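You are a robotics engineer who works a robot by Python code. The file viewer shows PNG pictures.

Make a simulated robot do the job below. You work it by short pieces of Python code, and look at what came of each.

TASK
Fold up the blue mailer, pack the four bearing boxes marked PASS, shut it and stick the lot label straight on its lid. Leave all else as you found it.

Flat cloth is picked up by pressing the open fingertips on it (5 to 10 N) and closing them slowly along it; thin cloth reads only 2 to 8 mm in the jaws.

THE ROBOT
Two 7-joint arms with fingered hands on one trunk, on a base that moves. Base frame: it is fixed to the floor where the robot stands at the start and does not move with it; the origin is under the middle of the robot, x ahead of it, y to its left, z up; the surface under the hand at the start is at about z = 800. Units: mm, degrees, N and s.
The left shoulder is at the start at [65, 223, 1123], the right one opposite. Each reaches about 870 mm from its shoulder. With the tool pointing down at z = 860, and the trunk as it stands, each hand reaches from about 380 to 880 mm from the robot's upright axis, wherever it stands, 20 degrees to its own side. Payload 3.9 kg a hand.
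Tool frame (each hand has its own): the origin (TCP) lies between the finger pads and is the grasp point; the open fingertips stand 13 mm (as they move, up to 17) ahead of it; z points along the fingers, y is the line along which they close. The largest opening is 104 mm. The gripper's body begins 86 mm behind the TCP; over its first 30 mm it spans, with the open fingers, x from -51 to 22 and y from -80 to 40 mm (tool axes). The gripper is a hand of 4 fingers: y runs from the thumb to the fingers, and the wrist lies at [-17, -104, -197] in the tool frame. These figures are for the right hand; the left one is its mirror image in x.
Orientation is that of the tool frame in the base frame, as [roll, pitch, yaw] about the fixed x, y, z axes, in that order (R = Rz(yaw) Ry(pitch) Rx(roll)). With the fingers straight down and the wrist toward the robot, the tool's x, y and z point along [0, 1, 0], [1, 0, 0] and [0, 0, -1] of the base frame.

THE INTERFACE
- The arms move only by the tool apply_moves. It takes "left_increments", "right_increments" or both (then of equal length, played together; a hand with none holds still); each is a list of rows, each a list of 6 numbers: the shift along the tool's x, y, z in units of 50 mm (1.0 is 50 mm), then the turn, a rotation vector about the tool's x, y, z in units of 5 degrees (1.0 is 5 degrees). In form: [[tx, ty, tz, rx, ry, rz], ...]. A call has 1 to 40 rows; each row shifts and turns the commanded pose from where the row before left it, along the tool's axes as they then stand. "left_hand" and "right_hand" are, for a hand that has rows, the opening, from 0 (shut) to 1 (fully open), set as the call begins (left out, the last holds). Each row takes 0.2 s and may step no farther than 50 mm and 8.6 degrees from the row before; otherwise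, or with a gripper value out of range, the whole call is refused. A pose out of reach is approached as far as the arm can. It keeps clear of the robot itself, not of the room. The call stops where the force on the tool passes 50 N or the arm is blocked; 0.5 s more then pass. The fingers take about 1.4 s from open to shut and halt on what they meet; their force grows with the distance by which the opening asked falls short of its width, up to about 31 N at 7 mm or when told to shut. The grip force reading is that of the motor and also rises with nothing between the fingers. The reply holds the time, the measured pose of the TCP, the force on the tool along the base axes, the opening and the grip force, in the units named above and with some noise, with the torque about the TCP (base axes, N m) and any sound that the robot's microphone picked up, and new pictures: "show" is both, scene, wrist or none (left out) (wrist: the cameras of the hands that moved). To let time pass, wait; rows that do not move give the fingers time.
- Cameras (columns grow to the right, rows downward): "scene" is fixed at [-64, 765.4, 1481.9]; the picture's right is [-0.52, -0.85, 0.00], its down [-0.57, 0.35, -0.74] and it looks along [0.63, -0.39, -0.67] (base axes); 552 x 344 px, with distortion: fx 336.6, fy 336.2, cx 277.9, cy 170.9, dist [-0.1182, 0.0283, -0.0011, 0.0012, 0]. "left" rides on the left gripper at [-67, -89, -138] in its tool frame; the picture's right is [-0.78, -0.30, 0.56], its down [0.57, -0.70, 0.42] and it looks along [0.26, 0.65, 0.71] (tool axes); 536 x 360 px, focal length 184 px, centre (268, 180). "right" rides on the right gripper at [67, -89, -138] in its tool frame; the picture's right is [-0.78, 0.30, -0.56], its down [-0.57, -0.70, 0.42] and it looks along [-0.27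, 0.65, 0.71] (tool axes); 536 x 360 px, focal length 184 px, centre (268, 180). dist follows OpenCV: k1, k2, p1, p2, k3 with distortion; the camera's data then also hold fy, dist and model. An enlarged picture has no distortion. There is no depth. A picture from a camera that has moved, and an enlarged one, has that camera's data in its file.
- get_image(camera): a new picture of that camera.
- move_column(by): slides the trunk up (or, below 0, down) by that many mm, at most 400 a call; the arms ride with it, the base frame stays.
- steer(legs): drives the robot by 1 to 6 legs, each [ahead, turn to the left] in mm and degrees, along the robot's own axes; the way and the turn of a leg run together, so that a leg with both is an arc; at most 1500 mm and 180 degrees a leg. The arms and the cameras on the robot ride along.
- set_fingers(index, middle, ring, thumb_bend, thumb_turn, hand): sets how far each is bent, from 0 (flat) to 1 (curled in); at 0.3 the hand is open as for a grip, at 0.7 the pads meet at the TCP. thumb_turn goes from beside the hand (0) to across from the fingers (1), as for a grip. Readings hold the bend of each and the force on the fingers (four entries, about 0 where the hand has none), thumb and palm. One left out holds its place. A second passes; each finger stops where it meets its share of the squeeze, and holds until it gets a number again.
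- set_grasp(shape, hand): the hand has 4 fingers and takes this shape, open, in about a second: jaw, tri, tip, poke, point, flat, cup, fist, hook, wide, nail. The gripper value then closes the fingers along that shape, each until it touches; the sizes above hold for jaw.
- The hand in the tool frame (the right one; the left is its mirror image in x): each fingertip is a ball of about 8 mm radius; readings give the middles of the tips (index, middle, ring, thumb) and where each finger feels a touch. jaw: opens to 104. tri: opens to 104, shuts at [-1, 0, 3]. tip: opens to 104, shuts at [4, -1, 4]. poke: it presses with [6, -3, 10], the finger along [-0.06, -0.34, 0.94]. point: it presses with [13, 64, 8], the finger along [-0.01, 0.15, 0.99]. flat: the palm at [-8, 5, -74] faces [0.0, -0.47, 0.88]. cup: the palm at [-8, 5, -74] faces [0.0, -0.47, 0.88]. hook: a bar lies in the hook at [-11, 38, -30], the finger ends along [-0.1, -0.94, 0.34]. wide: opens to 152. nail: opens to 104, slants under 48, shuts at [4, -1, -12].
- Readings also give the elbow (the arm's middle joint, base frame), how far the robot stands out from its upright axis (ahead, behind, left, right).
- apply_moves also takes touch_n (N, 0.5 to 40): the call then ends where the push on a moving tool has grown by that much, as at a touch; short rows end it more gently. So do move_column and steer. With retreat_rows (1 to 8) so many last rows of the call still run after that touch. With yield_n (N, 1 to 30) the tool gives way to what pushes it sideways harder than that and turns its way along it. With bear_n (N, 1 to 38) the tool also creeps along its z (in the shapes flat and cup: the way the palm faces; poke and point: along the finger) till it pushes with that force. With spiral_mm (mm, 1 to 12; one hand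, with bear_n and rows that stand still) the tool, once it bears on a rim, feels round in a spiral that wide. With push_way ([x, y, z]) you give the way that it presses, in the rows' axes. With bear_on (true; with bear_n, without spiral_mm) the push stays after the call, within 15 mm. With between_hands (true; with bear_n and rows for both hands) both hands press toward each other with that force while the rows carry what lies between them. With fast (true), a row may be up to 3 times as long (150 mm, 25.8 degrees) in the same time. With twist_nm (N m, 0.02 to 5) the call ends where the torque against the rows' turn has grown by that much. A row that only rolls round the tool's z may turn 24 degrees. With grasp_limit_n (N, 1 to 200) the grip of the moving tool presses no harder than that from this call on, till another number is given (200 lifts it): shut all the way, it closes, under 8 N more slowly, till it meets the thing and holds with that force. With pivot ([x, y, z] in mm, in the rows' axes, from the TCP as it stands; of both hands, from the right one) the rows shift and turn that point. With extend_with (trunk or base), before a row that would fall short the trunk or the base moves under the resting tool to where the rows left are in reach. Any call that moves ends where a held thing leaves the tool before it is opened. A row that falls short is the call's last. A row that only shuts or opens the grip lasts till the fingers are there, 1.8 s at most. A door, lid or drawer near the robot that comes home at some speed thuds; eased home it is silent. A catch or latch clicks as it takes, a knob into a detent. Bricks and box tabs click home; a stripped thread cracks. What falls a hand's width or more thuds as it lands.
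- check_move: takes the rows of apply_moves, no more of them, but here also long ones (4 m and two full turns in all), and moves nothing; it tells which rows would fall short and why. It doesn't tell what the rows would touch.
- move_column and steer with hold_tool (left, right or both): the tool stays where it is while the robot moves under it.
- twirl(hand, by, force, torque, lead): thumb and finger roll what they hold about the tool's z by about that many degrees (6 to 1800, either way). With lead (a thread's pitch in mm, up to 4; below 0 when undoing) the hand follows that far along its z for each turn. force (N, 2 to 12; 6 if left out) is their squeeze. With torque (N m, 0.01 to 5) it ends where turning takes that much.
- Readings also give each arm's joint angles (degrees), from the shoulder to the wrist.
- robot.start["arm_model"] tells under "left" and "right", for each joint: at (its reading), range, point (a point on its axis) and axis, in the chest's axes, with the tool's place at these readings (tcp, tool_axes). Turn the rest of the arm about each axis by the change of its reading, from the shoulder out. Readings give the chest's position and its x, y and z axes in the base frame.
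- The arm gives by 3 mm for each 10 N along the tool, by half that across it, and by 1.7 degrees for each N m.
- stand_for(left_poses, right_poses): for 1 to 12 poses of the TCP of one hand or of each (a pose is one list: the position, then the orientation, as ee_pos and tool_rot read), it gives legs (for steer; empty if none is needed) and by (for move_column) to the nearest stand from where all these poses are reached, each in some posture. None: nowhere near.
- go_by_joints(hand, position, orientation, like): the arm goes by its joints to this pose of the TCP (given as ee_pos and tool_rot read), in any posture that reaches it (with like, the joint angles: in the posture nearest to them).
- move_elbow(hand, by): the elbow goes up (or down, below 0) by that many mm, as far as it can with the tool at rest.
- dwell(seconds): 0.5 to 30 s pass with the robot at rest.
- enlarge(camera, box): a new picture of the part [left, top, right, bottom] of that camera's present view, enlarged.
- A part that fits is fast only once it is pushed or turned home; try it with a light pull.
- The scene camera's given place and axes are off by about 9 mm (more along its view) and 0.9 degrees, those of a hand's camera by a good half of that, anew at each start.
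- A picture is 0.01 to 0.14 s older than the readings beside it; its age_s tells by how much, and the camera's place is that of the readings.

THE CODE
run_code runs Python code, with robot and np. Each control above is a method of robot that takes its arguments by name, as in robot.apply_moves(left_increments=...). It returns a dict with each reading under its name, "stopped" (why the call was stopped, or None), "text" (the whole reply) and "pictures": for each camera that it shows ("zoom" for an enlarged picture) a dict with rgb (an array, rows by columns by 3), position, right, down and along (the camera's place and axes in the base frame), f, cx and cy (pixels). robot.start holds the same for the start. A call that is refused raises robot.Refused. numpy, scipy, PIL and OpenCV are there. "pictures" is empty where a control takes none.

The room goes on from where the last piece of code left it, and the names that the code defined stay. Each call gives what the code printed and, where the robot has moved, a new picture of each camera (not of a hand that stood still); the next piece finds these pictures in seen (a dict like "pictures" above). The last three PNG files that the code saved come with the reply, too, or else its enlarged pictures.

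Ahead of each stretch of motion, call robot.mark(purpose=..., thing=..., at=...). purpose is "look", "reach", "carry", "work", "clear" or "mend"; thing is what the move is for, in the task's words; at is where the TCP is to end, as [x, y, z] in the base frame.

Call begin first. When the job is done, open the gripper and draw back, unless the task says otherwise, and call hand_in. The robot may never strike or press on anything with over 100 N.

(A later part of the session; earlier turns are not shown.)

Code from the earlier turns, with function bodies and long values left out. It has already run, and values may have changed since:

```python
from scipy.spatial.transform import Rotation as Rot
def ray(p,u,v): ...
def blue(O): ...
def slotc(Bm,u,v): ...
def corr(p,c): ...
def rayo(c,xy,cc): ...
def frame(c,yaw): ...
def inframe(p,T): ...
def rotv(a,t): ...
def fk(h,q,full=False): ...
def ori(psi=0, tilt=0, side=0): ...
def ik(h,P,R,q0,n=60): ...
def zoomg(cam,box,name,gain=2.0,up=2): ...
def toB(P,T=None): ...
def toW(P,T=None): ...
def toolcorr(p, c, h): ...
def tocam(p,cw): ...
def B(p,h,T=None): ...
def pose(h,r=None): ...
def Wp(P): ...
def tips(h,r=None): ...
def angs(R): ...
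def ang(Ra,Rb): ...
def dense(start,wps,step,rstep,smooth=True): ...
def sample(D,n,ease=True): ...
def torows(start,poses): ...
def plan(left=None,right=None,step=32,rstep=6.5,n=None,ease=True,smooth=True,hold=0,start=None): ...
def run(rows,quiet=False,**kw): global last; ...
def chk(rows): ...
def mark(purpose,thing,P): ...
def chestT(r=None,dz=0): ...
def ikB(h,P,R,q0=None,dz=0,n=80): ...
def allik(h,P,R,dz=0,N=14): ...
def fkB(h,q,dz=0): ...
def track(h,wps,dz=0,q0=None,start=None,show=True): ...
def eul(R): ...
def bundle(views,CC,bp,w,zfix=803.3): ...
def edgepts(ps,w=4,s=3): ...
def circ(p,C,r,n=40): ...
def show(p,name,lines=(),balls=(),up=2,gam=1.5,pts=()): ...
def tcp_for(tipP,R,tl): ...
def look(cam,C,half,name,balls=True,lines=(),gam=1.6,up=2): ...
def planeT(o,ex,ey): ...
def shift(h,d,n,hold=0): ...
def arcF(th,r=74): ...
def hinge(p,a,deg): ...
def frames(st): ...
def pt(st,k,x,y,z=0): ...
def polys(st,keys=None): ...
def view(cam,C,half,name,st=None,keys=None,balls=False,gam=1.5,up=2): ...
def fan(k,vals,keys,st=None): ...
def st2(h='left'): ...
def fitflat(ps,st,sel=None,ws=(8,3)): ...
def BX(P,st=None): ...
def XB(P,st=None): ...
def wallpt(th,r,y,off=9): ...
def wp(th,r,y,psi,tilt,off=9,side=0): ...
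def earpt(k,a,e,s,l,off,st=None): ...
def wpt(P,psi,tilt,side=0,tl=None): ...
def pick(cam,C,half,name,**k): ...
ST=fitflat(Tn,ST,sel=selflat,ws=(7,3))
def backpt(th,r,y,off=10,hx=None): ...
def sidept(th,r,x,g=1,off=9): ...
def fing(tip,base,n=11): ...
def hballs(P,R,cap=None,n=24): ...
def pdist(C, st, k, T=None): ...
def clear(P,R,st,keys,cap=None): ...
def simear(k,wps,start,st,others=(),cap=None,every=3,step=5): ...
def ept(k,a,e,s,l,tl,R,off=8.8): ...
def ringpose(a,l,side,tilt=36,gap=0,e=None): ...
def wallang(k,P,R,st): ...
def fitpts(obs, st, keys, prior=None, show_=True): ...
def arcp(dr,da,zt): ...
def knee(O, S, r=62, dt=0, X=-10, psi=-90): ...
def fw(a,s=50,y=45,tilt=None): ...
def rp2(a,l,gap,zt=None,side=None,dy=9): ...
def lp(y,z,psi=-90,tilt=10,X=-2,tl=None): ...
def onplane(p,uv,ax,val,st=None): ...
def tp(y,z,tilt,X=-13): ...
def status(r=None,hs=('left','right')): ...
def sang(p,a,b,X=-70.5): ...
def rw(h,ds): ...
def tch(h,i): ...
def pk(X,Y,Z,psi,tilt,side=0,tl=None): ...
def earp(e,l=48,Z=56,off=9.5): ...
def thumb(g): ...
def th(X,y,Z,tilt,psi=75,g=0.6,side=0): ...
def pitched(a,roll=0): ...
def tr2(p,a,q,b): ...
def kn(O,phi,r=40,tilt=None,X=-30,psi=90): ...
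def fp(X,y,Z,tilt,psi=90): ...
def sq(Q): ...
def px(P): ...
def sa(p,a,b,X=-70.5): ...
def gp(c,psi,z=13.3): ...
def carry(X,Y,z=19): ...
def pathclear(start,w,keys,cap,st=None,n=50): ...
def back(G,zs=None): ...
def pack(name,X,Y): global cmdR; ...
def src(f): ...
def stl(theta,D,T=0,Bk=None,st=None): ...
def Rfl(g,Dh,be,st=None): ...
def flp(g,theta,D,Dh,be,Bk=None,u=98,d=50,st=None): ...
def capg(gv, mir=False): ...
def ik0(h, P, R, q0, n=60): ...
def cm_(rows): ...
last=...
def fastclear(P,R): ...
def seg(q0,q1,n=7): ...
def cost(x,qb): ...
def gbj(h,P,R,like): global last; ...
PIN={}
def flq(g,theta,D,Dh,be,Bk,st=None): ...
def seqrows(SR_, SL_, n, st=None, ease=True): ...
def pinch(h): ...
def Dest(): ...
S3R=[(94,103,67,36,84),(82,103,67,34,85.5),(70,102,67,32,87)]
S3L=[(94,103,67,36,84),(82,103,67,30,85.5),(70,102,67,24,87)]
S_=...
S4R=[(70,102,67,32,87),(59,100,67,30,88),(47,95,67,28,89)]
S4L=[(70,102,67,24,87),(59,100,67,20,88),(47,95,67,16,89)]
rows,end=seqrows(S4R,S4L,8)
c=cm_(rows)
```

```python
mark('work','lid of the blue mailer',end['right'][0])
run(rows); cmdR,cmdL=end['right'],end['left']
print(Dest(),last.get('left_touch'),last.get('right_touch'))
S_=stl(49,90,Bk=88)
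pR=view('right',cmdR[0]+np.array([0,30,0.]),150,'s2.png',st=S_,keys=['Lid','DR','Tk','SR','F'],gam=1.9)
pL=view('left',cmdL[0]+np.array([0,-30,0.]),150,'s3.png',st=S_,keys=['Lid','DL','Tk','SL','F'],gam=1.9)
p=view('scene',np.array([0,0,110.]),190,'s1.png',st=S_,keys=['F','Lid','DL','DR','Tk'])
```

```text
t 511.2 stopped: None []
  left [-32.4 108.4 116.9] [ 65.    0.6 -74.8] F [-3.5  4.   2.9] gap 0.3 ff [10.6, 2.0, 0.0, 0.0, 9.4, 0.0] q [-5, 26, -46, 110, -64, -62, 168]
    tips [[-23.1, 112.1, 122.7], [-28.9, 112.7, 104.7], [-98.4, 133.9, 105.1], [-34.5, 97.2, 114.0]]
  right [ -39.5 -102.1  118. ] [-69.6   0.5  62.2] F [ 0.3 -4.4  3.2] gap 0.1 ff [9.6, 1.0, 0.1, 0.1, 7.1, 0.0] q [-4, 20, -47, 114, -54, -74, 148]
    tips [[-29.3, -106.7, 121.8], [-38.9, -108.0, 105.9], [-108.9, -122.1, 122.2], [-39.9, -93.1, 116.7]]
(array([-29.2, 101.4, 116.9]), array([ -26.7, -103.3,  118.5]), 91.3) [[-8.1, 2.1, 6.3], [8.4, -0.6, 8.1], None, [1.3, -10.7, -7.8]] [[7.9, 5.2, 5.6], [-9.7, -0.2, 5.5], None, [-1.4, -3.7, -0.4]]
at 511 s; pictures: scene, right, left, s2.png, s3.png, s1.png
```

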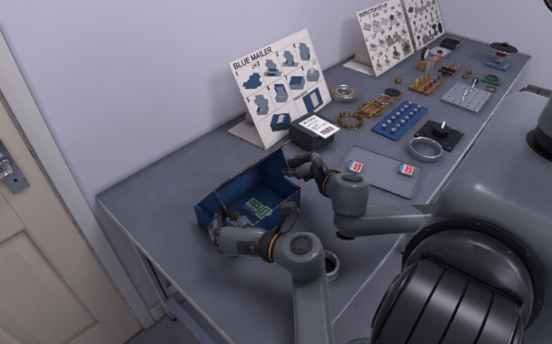

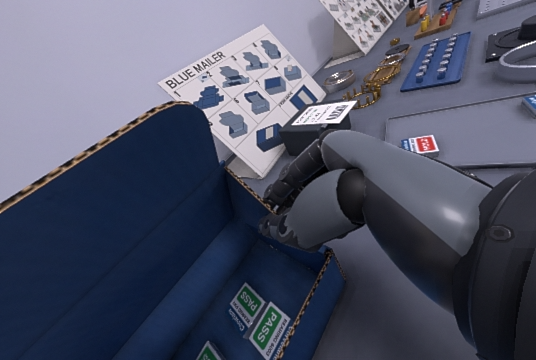

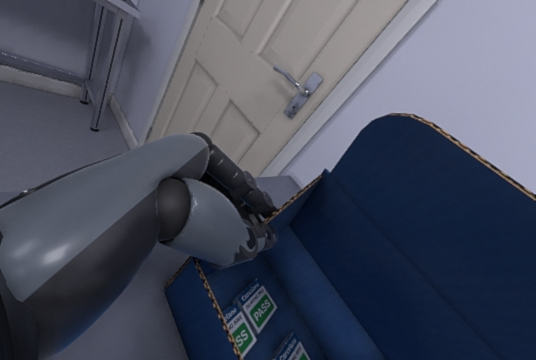

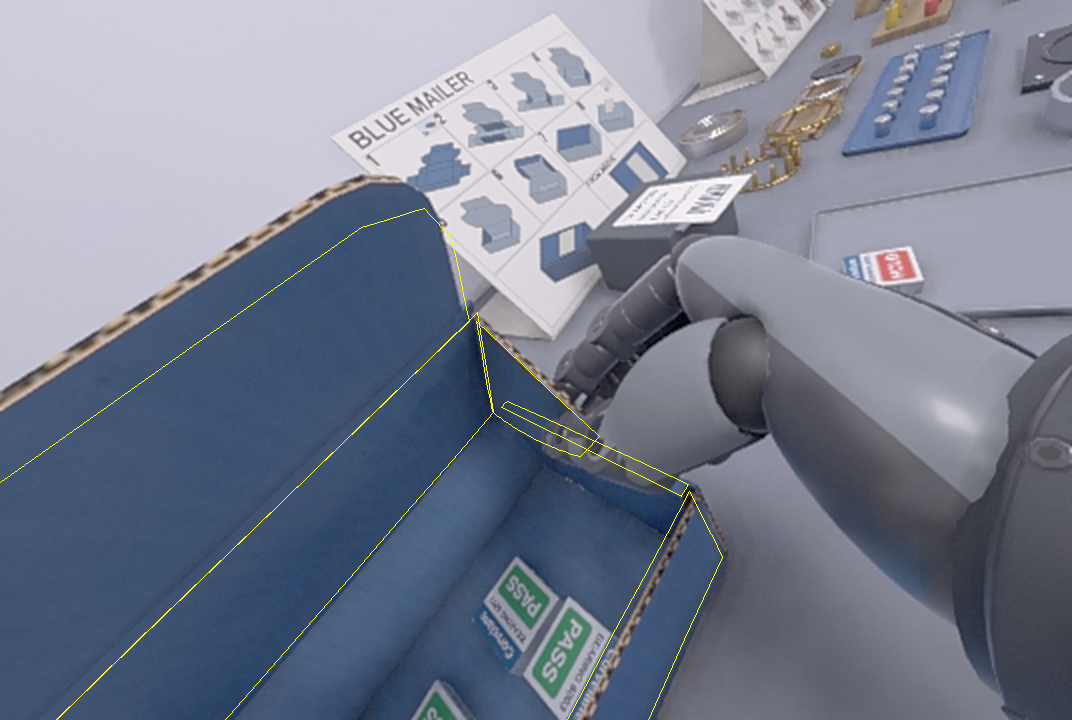

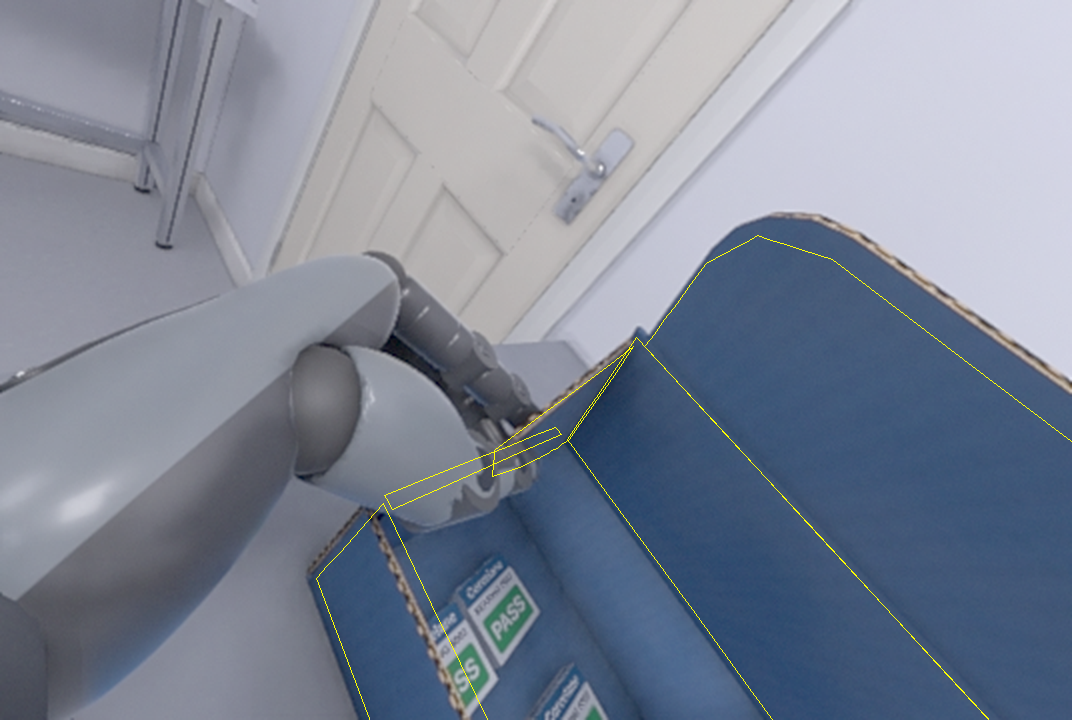

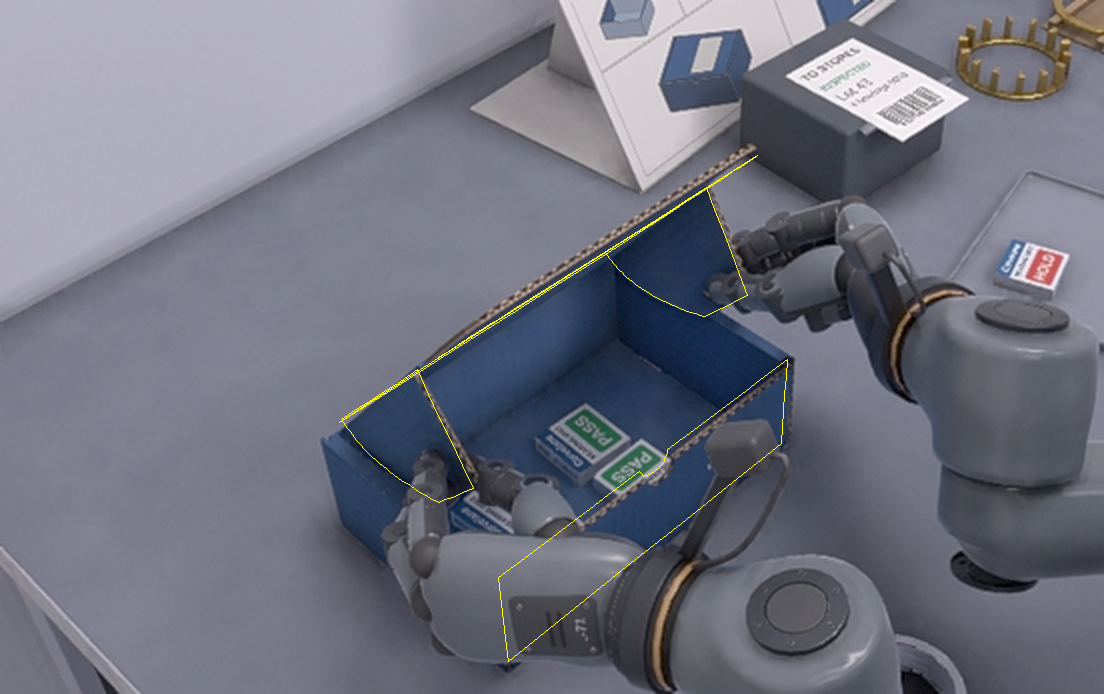

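```python
def line2(obs,st=None):
    # edge parallel to the box's Y: intersect rays projected to the XZ plane of the box
    st=st or ST; Rz_=Rot.from_euler('z',st['yaw'],degrees=True).as_matrix(); A=[];b=[]
    for p_,uv in obs:
        o,d=ray(p_,uv[0]/2,uv[1]/2); o=XB(o,st); d=Rz_.T@d; n=np.array([-d[2],d[0]]);n/=np.linalg.norm(n); A.append(n);b.append(n@o[[0,2]])
    x=np.linalg.lstsq(np.array(A),np.array(b),rcond=None)[0]; return np.round(x,1),np.round(np.array(A)@x-np.array(b),1)
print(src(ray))
print('tuck tip',line2([(pL,(920,272)),(pL,(1060,377)),(pR,(100,335)),(pR,(300,207)),(p,(550,271)),(p,(700,177))]), XB(pt(S_,'Tk',355,0,-0.75))[[0,2]])
print('front top',line2([(pL,(400,578)),(pL,(440,668)),(pR,(660,585)),(pR,(610,680)),(p,(740,402)),(p,(600,513))]), XB(pt(S_,'F',-147,50,-0.75))[[0,2]])
print('flap root',line2([(pL,(632,341)),(pR,(481,322)),(p,(710,187)),(p,(418,372))]), XB(pt(S_,'Lid',281,50,-0.75))[[0,2]])
```

```text
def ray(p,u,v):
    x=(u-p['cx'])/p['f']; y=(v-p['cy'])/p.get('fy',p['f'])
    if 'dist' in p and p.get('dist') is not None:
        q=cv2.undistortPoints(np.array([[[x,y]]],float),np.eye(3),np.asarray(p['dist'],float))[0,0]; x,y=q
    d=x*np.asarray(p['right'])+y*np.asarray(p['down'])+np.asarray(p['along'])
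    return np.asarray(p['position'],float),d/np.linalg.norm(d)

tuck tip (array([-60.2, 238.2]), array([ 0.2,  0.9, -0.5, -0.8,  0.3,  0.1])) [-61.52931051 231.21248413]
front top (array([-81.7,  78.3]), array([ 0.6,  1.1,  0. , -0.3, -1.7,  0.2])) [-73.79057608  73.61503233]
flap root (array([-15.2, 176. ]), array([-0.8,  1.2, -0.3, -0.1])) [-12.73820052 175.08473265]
at 511 s; pictures: none, as the robot has not moved
```

```python
ST.update(x=-7.0,Bk=89,Lid=180-89-50.3,DL=90,DR=90,Tk=-3)
def tkp(theta,T,r,Y,tilt,psi=0,g=1.0,gap=0,Bk=89,side=0,st=None,tl=None):
    s=stl(theta,90,T=T,Bk=Bk,st=st); C=pt(s,'Tk',287.5+r,Y,-0.75-9.5-gap); R=ori(psi+s['yaw'],tilt,side)
    return (C-R@(thumb(g) if tl is None else tl),R)
def hh(PR_,PL_,gR_,gL_):
    a,ra,na=hballs(*PR_,capg(gR_),n=8); b,rb,nb=hballs(*PL_,capg(gL_,True),n=8)
    D=np.linalg.norm(a[:,None]-b[None],axis=-1)-ra[:,None]-rb[None]; i,j=np.unravel_index(D.argmin(),D.shape); return round(float(D[i,j])),na[i],nb[j]
YT=10
pre=tkp(50.3,-3,56,YT,0,gap=14)
w=[(cmdR[0]+np.array([-52,-24,26.]),cmdR[1]),(np.array([-75,-150,225.]),ori(-45,12,35)),(np.array([10,-75,275.]),ori(-14,2,10)),pre]
for gv in (0.4,1.0): print(gv,pathclear(cmdR,w,['Lid','Tk','F','SR','DR'],capg(gv),n=60))
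track('right',w)
for T,tl_ in ((0,0),(20,0),(40,0),(55,3),(62,5)):
    P=tkp(50.3,T,56,YT,tl_); print(T,np.round(P[0]),hh(P,cmdL,1,0),{k:v[:2] for k,v in clear(*P,stl(50.3,90,T=T,Bk=89),['Lid','Tk'],cap=capg(1.0)).items()},np.round(ikB('right',*P,[10,40,-20,110,20,-60,40])[0]))
print(np.round(cmdL[0]+cmdL[1]@np.array([-67,-89,-138])),np.round(cmdL[0]+cmdL[1]@np.array([17,-104,-197])))
```

```text
0.4 {'Lid': (39.1, 'i0', 0), 'Tk': (22.0, 't0', 36), 'F': (39.2, 'r8', 0), 'SR': (30.4, 'm0', 0), 'DR': (13.9, 't0', 1)}
1.0 {'Lid': (50.3, 't0', 59), 'Tk': (13.7, 't0', 59), 'F': (38.2, 't0', 0), 'SR': (38.3, 'r10', 0), 'DR': (41.5, 'r7', 0)}
right end q [44, 7, -34, 104, 5, -107, 49] worst margin 4 err 0.1 elbow [-259. -207.  220.]
0 [  9.  12. 233.] (103, 't0', 't27') {'Lid': (46.6, 't0'), 'Tk': (-0.5, 't0')} [ 74.  44. -70. 115.  47. -88.  88.]
20 [ -6.  12. 220.] (89, 't0', 't27') {'Lid': (47.1, 't0'), 'Tk': (-0.9, 't0')} [ 71.  43. -70. 118.  44. -90.  89.]
40 [-16.  13. 203.] (74, 't0', 't27') {'Lid': (47.7, 't0'), 'Tk': (-1.2, 't0')} [ 65.  41. -67. 119.  39. -93.  88.]
55 [-19.  13. 191.] (64, 't0', 't27') {'Lid': (44.2, 'i0'), 'Tk': (-1.2, 't0')} [ 51.  33. -59. 118.  23. -98.  79.]
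62 [-20.  13. 186.] (60, 't0', 't27') {'Lid': (41.7, 'r13'), 'Tk': (-1.2, 't0')} [  43.   25.  -54.  116.   12. -100.   71.]
[-175.   75.  217.] [-253.   96.  153.]
at 511 s; pictures: none, as the robot has not moved
```

```python
YT=10
pre=tkp(50.3,-3,56,YT,12,psi=10,gap=14)
w=[(cmdR[0]+np.array([-50,-24,26.]),cmdR[1]),(np.array([-72,-150,225.]),ori(-42,15,35)),(np.array([8,-72,285.]),ori(-8,12,10)),pre]
c1=[pathclear(cmdR,w,['Lid','Tk','F','SR','DR'],capg(gv),n=60) for gv in (0.4,0.7,1.0)]; print(c1)
print(min(hh(P,cmdL,1,0) for P in sample(dense(cmdR,w,38,6.5),30,False)))
track('right',w)
rows=plan(right=w,start={'right':cmdR},step=30,rstep=6.5); rows['right_increments']=[[0.]*6]*2+rows['right_increments']
c=cm_(rows); print(len(rows['right_increments']),c)
if c.startswith('every') and min(v[0] for d_ in c1 for v in d_.values())>10:
    mark('reach','tuck of the blue mailer lid',pre[0])
    run(rows,right_hand=1.0,grasp_limit_n=200); cmdR=pre; status(hs=['left'])
    pR=view('right',pt(ST,'Tk',320,0),130,'s2.png',st=ST,keys=['Lid','Tk','F','SR'],balls=True,gam=1.7)
    pL=view('left',cmdL[0]+np.array([0,-60,40.]),170,'s3.png',st=ST,keys=['Lid','DL','Tk','DR','F'],gam=1.9)
    p=view('scene',np.array([0,0,140.]),190,'s1.png',st=ST,keys=['F','Lid','DL','DR','Tk'],balls=True)
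```

```text
[{'Lid': (39.1, 'i0', 0), 'Tk': (23.5, 't0', 35), 'F': (39.5, 'r8', 0), 'SR': (30.8, 'm0', 0), 'DR': (13.7, 't0', 1)}, {'Lid': (44.2, 'i0', 0), 'Tk': (16.2, 't0', 36), 'F': (39.5, 'r8', 0), 'SR': (38.7, 'r10', 0), 'DR': (28.6, 't0', 1)}, {'Lid': (50.3, 't0', 59), 'Tk': (14.0, 't0', 59), 'F': (38.5, 't0', 0), 'SR': (38.7, 'r10', 0), 'DR': (41.7, 'r7', 0)}]
(79, 'w7', 'w7')
right end q [39, 10, -37, 112, 0, -96, 43] worst margin 6 err 0.1 elbow [-278. -227.  201.]
20 every row is in reach
t 517.9 stopped: None []
  right [ 20.2  21.7 255.4] [ 7.7 12.1 -0.2] F [-0.3  0.1  0.1] gap 100.7 ff [0.1, 0.0, 0.0, 0.1, 0.0, 0.0] q [46, 23, -45, 115, 12, -94, 56]
    tips [[76.0, 41.5, 265.3], [80.9, 18.0, 263.9], [6.2, -10.3, 306.5], [-37.4, 14.2, 241.6]]
t 517.9 stopped: None []
  left [-31.1 109.3 116. ] [ 65.6  -0.3 -74.5] F [0.  3.7 4.1] gap 0.3 ff [9.1, 2.3, 0.1, 0.0, 8.5, 0.0] q [-5, 26, -46, 110, -64, -61, 167]
    tips [[-22.9, 112.0, 121.7], [-27.7, 113.6, 103.8], [-97.1, 135.2, 104.6], [-32.9, 98.7, 114.5]]
at 518 s; pictures: scene, right, s2.png, s3.png, s1.png
```

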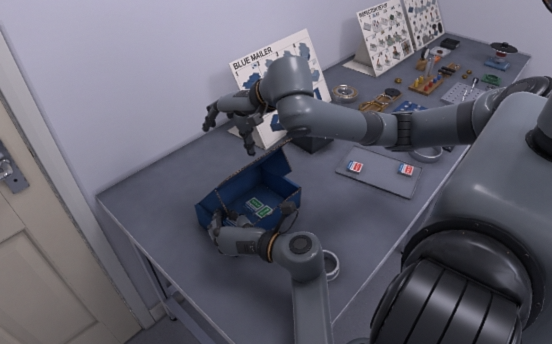

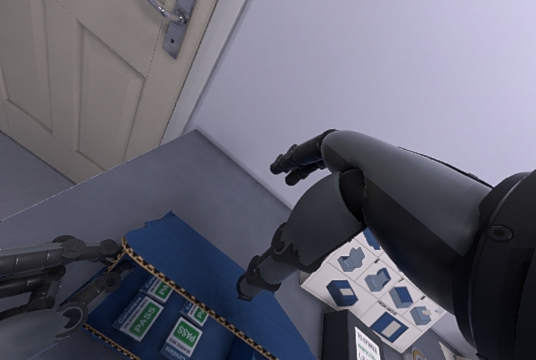

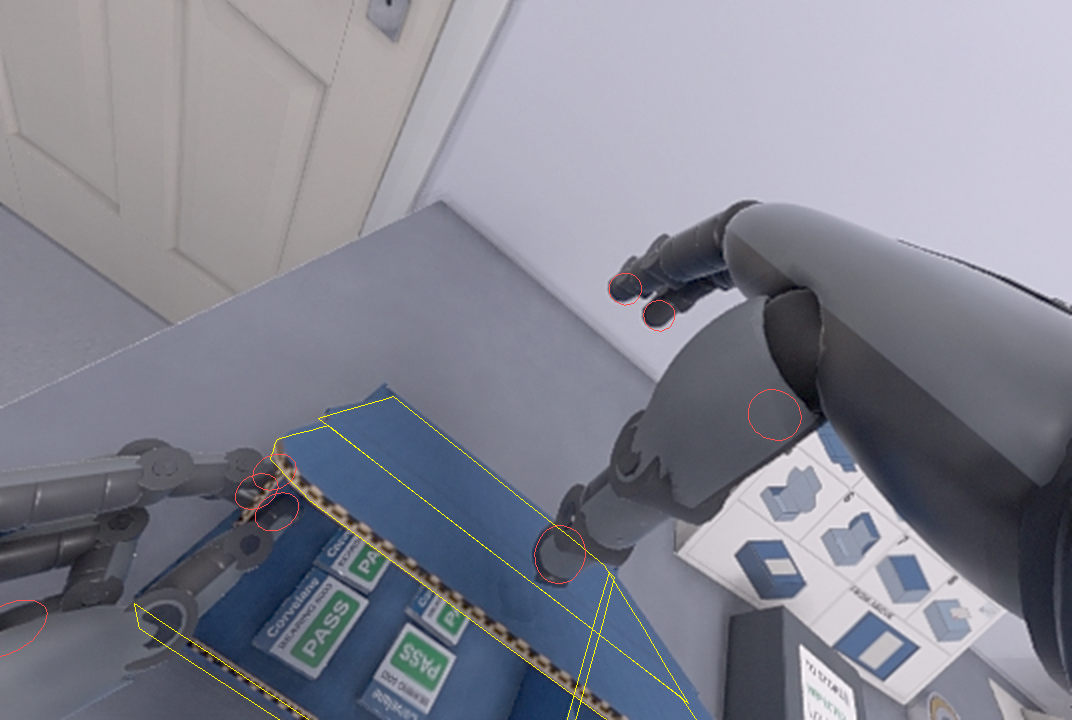

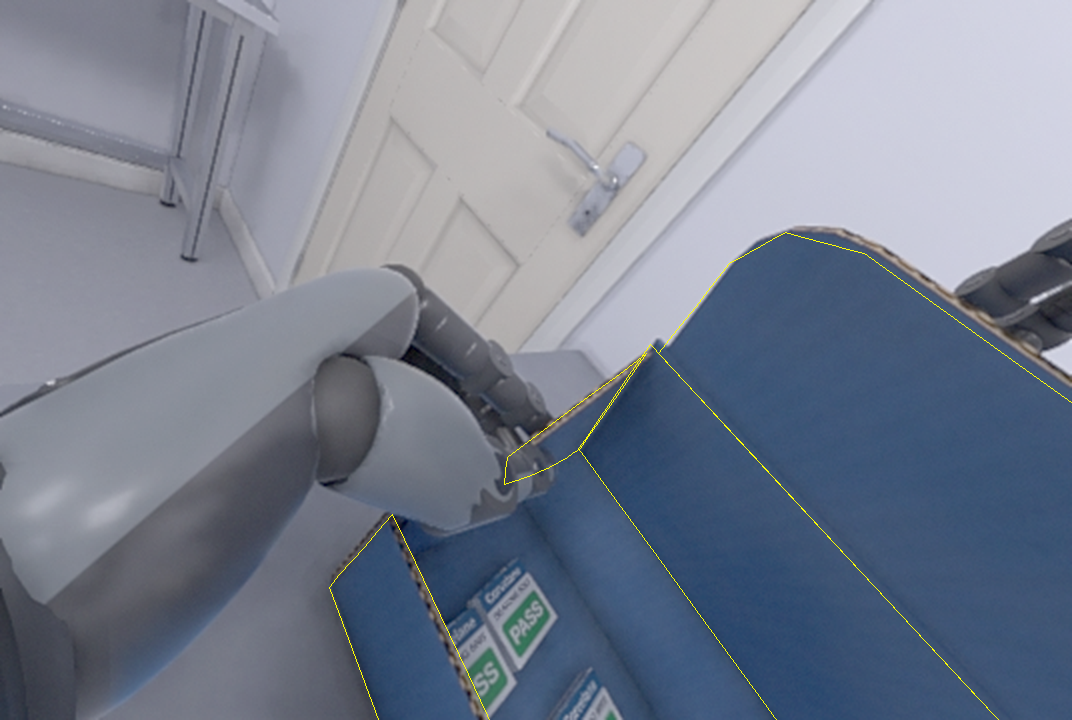

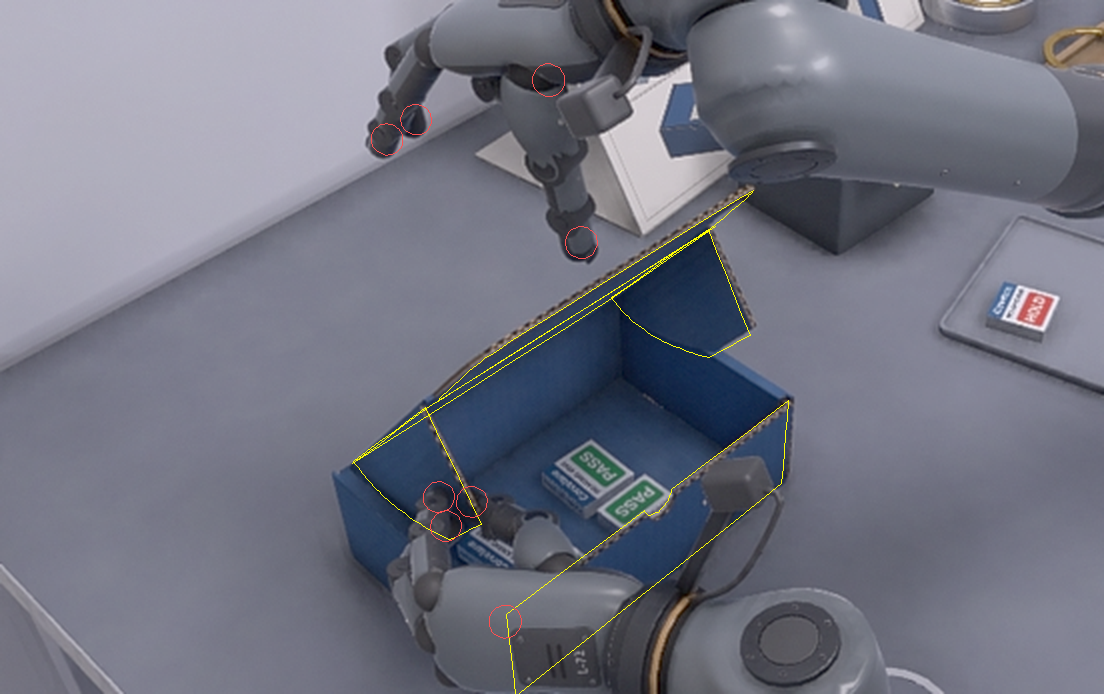

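```python
w=[tkp(50.3,T,56,YT,12+3*max(T,0)/58,psi=10) for T in (-3,10,22,34,46,58)]
print([hh(P,cmdL,1,0)[0] for P in w]); track('right',w)
rows=plan(right=w,start={'right':cmdR},step=9,rstep=4); c=cm_(rows); print(len(rows['right_increments']),c)
if c.startswith('every'):
    mark('work','tuck of the blue mailer lid',w[-1][0])
    run(rows); cmdR=w[-1]; status(hs=['left']); print(last['right_touch'], tch('right',3))
    S_=stl(50,90,T=56,Bk=89)
    pR=view('right',pt(S_,'Tk',320,20),130,'s2.png',st=S_,keys=['Lid','Tk','F','SR'],balls=True,gam=1.7)
    pL=view('left',cmdL[0]+np.array([0,-60,30.]),170,'s3.png',st=S_,keys=['Lid','DL','Tk','DR','F'],gam=1.9)
    p=view('scene',np.array([-10,0,120.]),190,'s1.png',st=S_,keys=['F','Lid','DL','DR','Tk'],balls=True)
```

```text
[106, 94, 84, 76, 69, 57]
right end q [39, 30, -56, 122, 4, -90, 65] worst margin 21 err 0.0 elbow [-277. -315.  225.]
10 every row is in reach
t 520.4 stopped: None []
  right [-23.3  21.9 204. ] [ 7.8 14.4  0. ] F [-0.5  0.1  7.4] gap 92.6 ff [0.0, 0.0, 0.0, 0.0, 6.5, 0.0] q [37, 26, -53, 122, 2, -92, 61]
    tips [[32.0, 41.7, 216.3], [37.1, 18.2, 214.9], [-39.2, -10.7, 254.2], [-81.7, 13.3, 187.4]]
t 520.4 stopped: None []
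  left [-30.2 105.5 113. ] [ 65.1  -0.4 -74.3] F [ 0.2 -1.6 -6.3] gap 0.3 ff [5.5, 0.5, 0.0, 0.0, 7.9, 0.0] q [-5, 26, -47, 110, -64, -61, 168]
    tips [[-25.3, 104.8, 119.4], [-27.1, 108.5, 101.0], [-95.9, 132.0, 101.8], [-32.8, 94.5, 110.8]]
[None, None, None, [4.1, -69.3, 7.3]] [-82.1  11.6 179.7]
at 523 s; pictures: scene, right, left, s2.png, s3.png, s1.png
```

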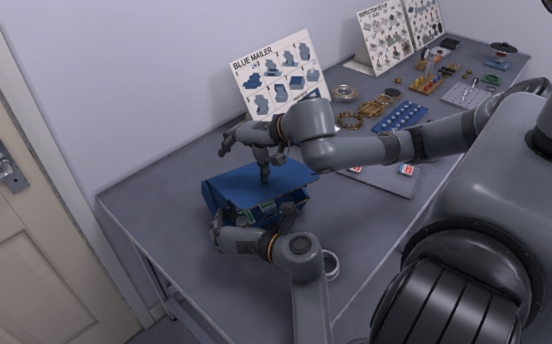

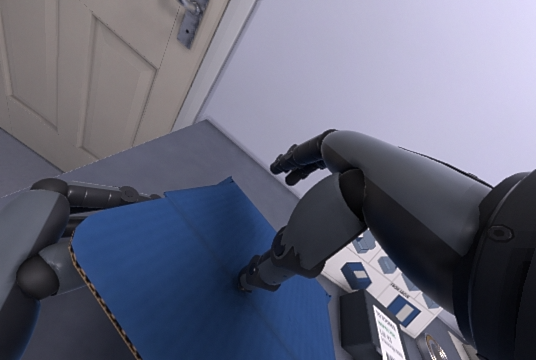

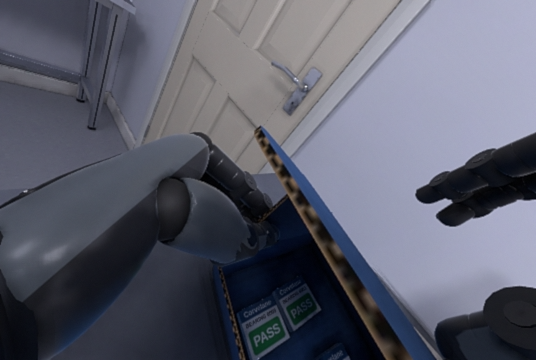

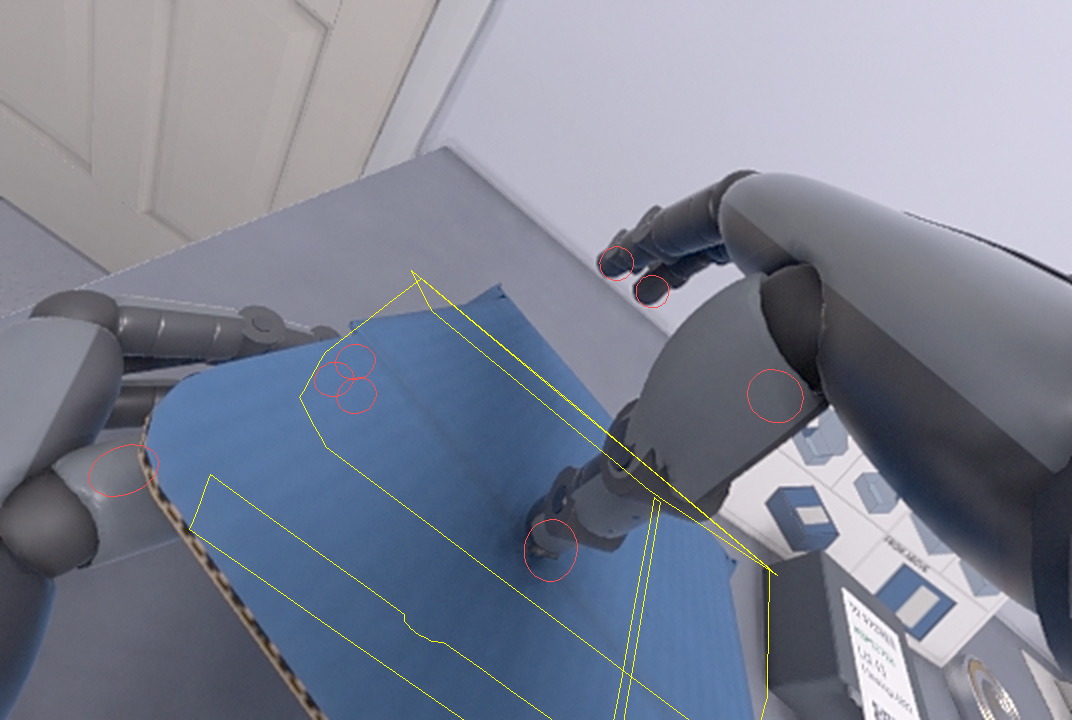

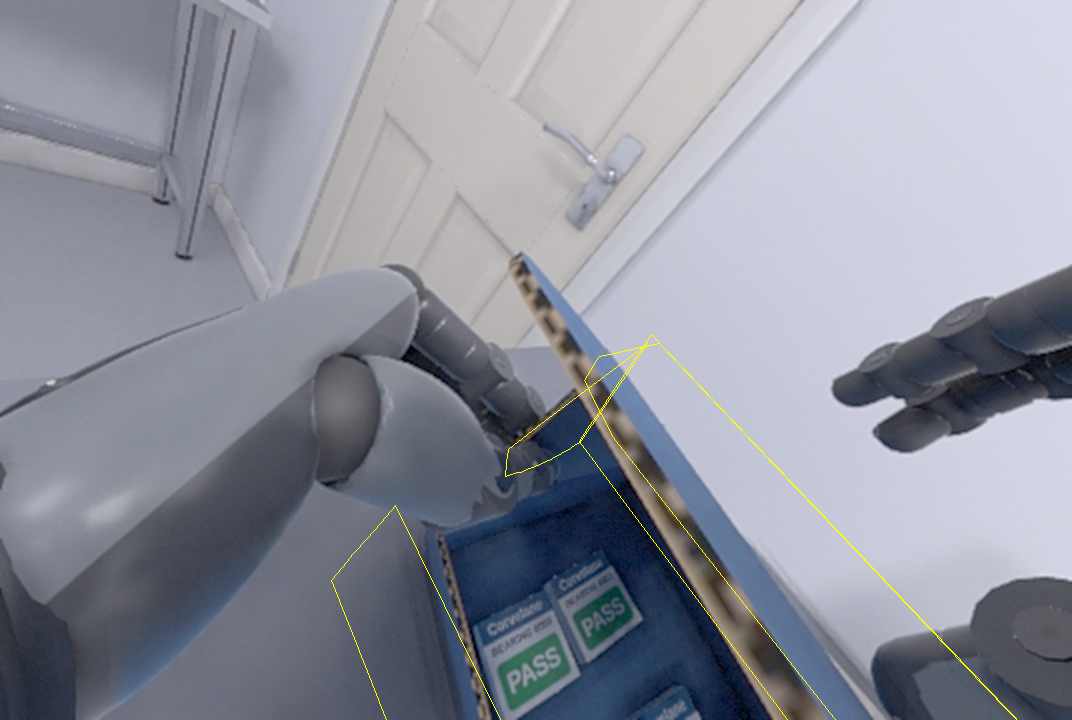

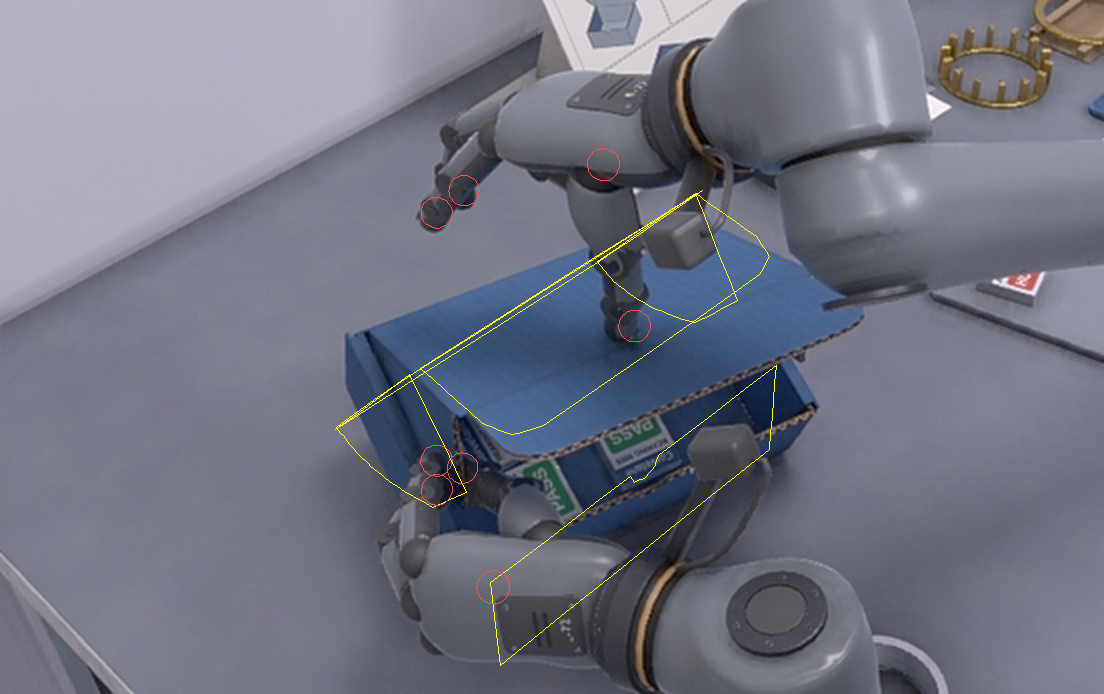

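```python
ps1=look('scene',np.array([0,0,90.]),150,'s1.png',balls=False,gam=1.9)
pl1=look('left',np.array([-50,0,60.]),150,'s2.png',balls=False,gam=2.2)
pr1=look('right',np.array([-30,0,140.]),150,'s3.png',balls=False,gam=1.7)
print(last['text'][:1500])
```

```text
time: 520.4
left_ee_pos: [427.3, 618.2, 916.4]
left_tool_rot: [-179.6, 74.3, 173.2]
left_wrist_force: [0.7, -1.5, -6.3]
left_torque: [0.02, 0.0, 0.02]
left_finger_gap: 0.3
left_grip_force: 8.8
left_shape: tri
left_bend: [0.71, 0.71, 1.0, 0.68, 1.0]
left_finger forces: [5.5, 0.5, 0.0, 0.0, 7.9, 0.0]
left_fingertips: [[-7.5, 1.5, 2.8], [11.1, 4.1, 4.7], [29.9, -4.1, -65.1], [1.5, -11.0, 2.8]]
left_touch: [[-6.9, -3.0, 4.4], [11.6, -3.4, 4.7], -, [2.2, -6.8, 2.2]]
left_joint angles: [-5.1, 26.4, -46.6, 109.5, -63.5, -60.8, 167.5]
left_elbow: [-87.7, 693.4, 943.1]
right_ee_pos: [459.8, 540.9, 1007.4]
right_tool_rot: [165.6, 0.0, 115.9]
right_wrist_force: [-0.5, -0.1, 7.4]
right_torque: [-0.18, 0.46, -0.05]
right_finger_gap: 92.6
right_grip_force: 0.0
right_shape: tri
right_bend: [0.31, 0.3, 0.95, 0.38, 0.97]
right_finger forces: [0.0, 0.0, 0.0, 0.0, 6.5, 0.0]
right_fingertips: [[12.1, 58.8, 2.4], [-11.8, 60.2, 4.2], [-30.1, -7.0, -53.7], [-0.6, -61.3, 1.4]]
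right_touch: [-, -, -, [4.1, -69.3, 7.3]]
right_joint angles: [37.4, 25.9, -52.8, 121.6, 2.3, -91.6, 61.3]
right_elbow: [315.0, 152.7, 1017.0]
right joints allow a turn about the tool's z of: [50.0, -250.0]
trunk travel left (down, up): [-666.0, 274.0]
robot x, y, heading: [-40.3, 358.4, 18.1]
stands out: [608.0, 239.0, 407.0, 375.0]
chest position: [-40.5, 356.8, 1213.0]
chest axes: [[0.95, 0.3121, 0.0], [-0.3121, 0.95, 0.0001], [0.0, -0.0001, 1.0]]
at 528 s; pictures: s1.png, s2.png, s3.png
```

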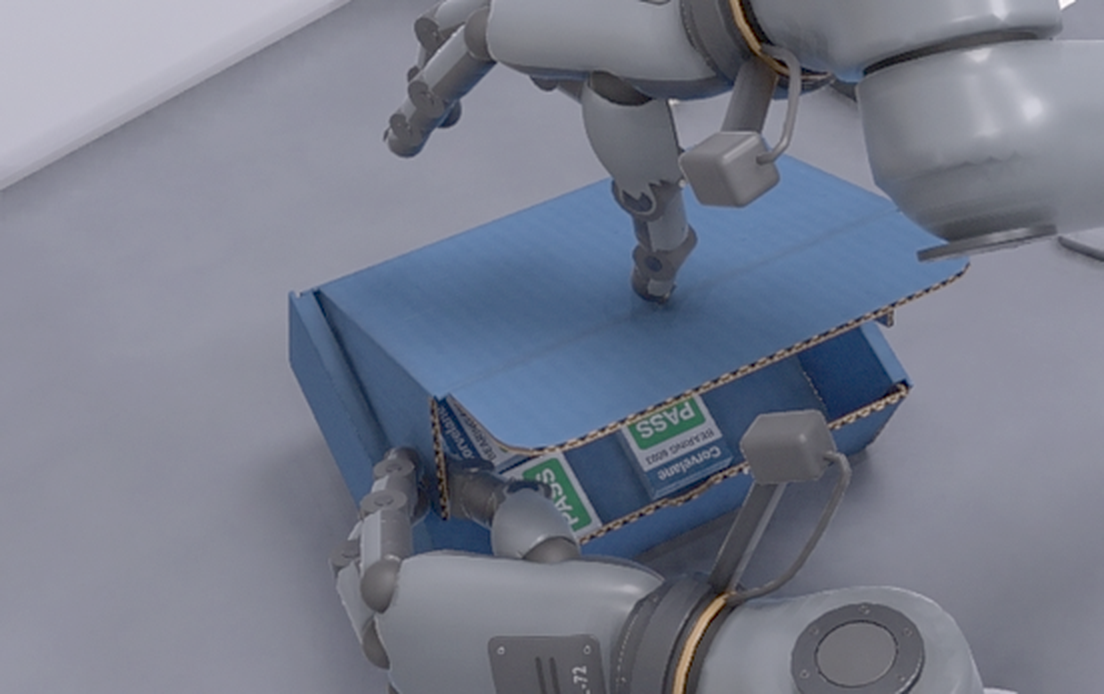

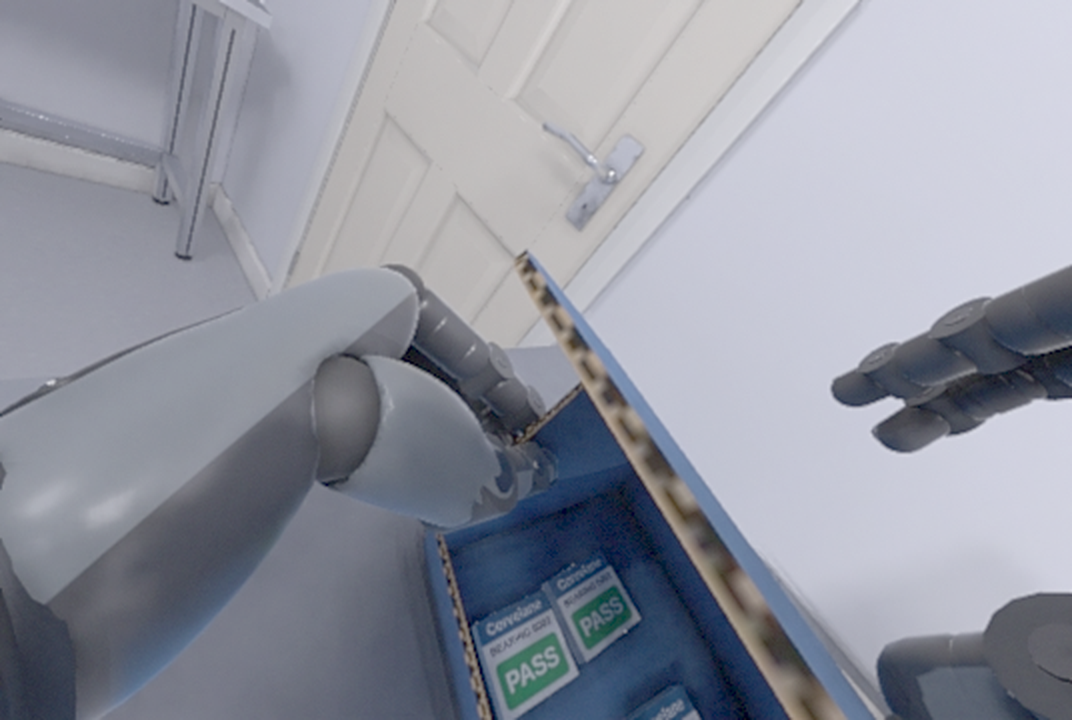

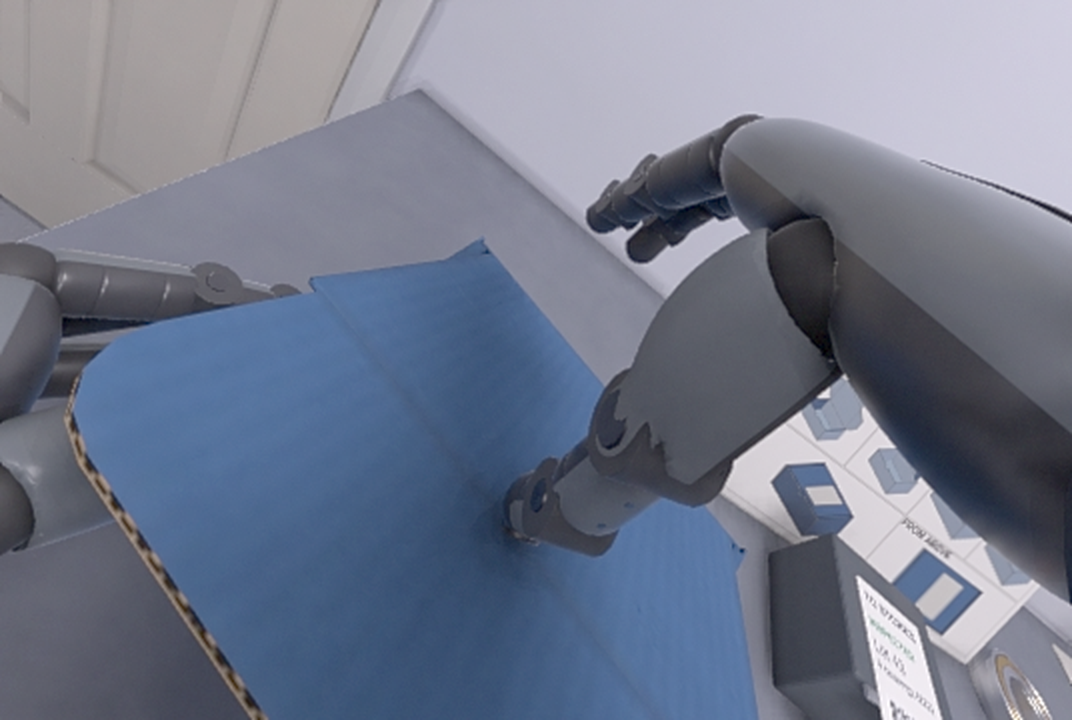

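```python
frames0=frames
def frames(st):
    T=frames0({**st,'x':0,'y':0,'yaw':0})
    M=np.eye(4); M[:3,:3]=Rot.from_euler('ZYX',[st['yaw'],st.get('pitch',0),st.get('roll',0)],degrees=True).as_matrix(); M[:3,3]=[st['x'],st['y'],st.get('z',0)]
    return {k:M@v for k,v in T.items()}
obs=[(ps1,(316,291),'Lid',(146.5,103.5,-2)),(ps1,(290,293),'OL',(74.5,189.5,-2)),(ps1,(290,360),'OL',(74.5,115,-2)),(ps1,(436,398),'Lid',(287.5,103.5,-2)),(ps1,(909,386),'F',(-147,-112)),(ps1,(891,324),'DR',(258,-169)),
 (pr1,(483,240),'OL',(74.5,189.5,-2)),(pr1,(311,279),'Lid',(287.5,103.5,-2)),(pr1,(745,550),'OR',(74.5,-189.5,-2)),(pl1,(438,535),'F',(-147,112)),(pl1,(581,386),'DL',(281,103.5)),(ps1,(443,517),'DL',(258,169)),(ps1,(535,452),'Tk',(355,80)),(pr1,(72,440),'Tk',(355,80))]
S6=dict(ST,z=20,pitch=-15,roll=0,Tk=5)
S6=fitpts(obs,S6,['x','y','z','yaw','pitch','roll','Lid','Bk','Tk'],prior={'Bk':0.5})
print('theta',180-S6['Bk']-S6['Lid'])
for c in ((-74,115),(-74,-115),(74,115),(74,-115)): print(c,np.round(pt(S6,'base',*c,-3),1))
T_=frames(S6)
for h,k in (('left','DL'),('right','Tk')): print(h,np.round((np.linalg.inv(T_[k])@np.c_[tips(h),np.ones(4)].T)[:3].T,1).tolist())
print(clear(*pose('left'),S6,['SL','F','OL','Tk'],cap=capg(0,True)))
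show(ps1,'s1.png',lines=polys(S6,['base','F','Lid','Tk','DL','DR','OL']),gam=1.9)
```

```text
{'x': 12.0, 'y': -25.3, 'z': 26.4, 'yaw': -16.6, 'pitch': -25.1, 'roll': -2.1, 'Lid': 41.8, 'Bk': 91.8, 'Tk': 3.5} res [ 1.8  0.8  0.6  2.   3.6  2.7  1.7  1.   4.3 13.6 11.6  3.3 10.1  1.5]
theta 46.36992647347552
(-74, 115) [-16.5 103.6 -11.7]
(-74, -115) [ -86.1 -116.7   -4. ]
(74, 115) [112.5  65.1  51.4]
(74, -115) [  43.  -155.2   59. ]
left [[246.8, 142.1, -6.4], [242.8, 160.1, -10.0], [310.6, 185.6, -11.6], [247.4, 152.0, 5.3]]
right [[208.5, 63.2, -72.5], [196.6, 42.5, -74.1], [268.7, -9.0, -90.3], [293.8, 3.2, -12.8]]
{'SL': (21.5, 'm0', [-37, 190]), 'F': (39.3, 'm2', [-147, 112]), 'OL': (21.5, 'm0', [-37, 190]), 'Tk': (26.4, 'cam0', [355, 33])}
at 528 s; pictures: s1.png
```

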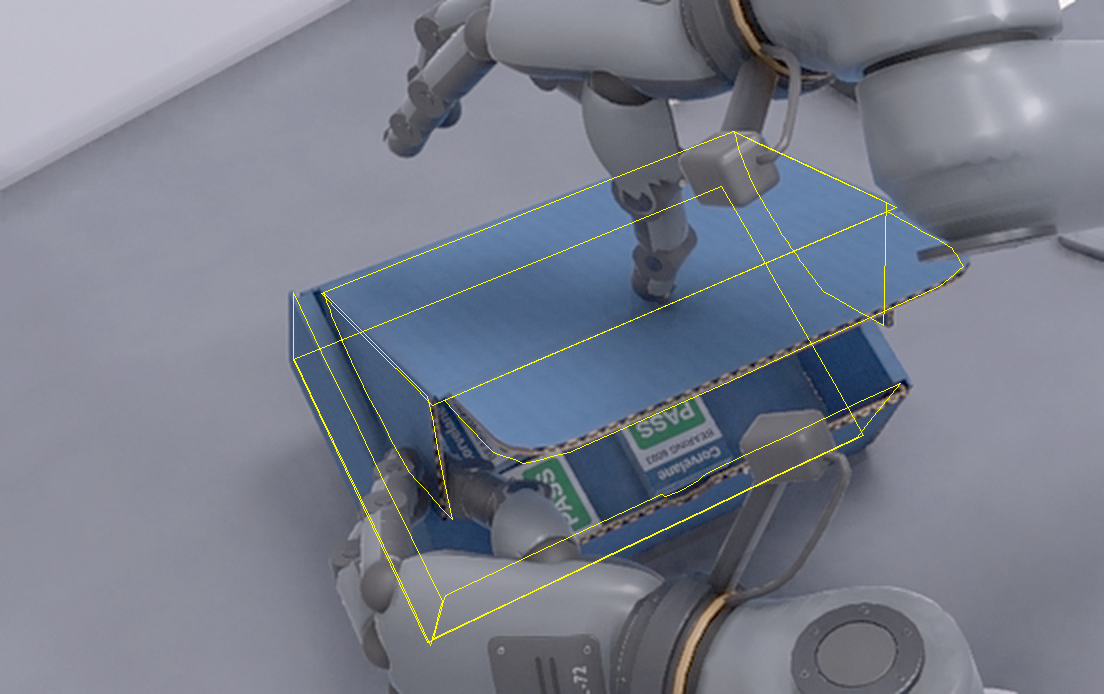

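```python
S6=fitpts(obs,dict(S6,roll=5),['x','y','z','yaw','pitch','roll','Lid','Bk','Tk','DL','DR','F'],prior={'Bk':0.5,'F':0.5,'DL':0.1,'DR':0.1})
print('theta',180-S6['Bk']-S6['Lid'])
for c in ((-74,115),(-74,-115),(74,115),(74,-115)): print(c,np.round(pt(S6,'base',*c,-3),1))
show(pl1,'s2.png',lines=polys(S6,['base','F','Lid','Tk','DL','SL']),gam=2.2)
show(pr1,'s3.png',lines=polys(S6,['Lid','Tk','SL','SR']),gam=1.7)
ps2=look('scene',np.array([-50,-60,30.]),90,'s1.png',balls=False,gam=1.9)
print(status())
```

```text
{'x': 12.2, 'y': -25.3, 'z': 26.1, 'yaw': -16.7, 'pitch': -24.2, 'roll': -2.0, 'Lid': 42.4, 'Bk': 92.5, 'Tk': 2.2, 'DL': 87.8, 'DR': 86.7, 'F': 88.2} res [ 1.6  0.8  0.3  2.4  2.9  0.3  1.2  2.1  3.6 13.8 10.1  3.1 10.   2.7]
theta 45.043427587210864
(-74, 115) [-16.9 104.  -10.6]
(-74, -115) [ -86.5 -116.3   -3.4]
(74, 115) [113.1  64.9  50.2]
(74, -115) [  43.5 -155.4   57.4]
t 520.4 stopped: None []
  left [-30.2 105.5 113. ] [ 65.1  -0.4 -74.3] F [ 0.2 -1.6 -6.3] gap 0.3 ff [5.5, 0.5, 0.0, 0.0, 7.9, 0.0] q [-5, 26, -47, 110, -64, -61, 168]
    tips [[-25.3, 104.8, 119.4], [-27.1, 108.5, 101.0], [-95.9, 132.0, 101.8], [-32.8, 94.5, 110.8]]
  right [-23.3  21.9 204. ] [ 7.8 14.4  0. ] F [-0.5  0.1  7.4] gap 92.6 ff [0.0, 0.0, 0.0, 0.0, 6.5, 0.0] q [37, 26, -53, 122, 2, -92, 61]
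    tips [[32.0, 41.7, 216.3], [37.1, 18.2, 214.9], [-39.2, -10.7, 254.2], [-81.7, 13.3, 187.4]]
None
at 530 s; pictures: s2.png, s3.png, s1.png
```

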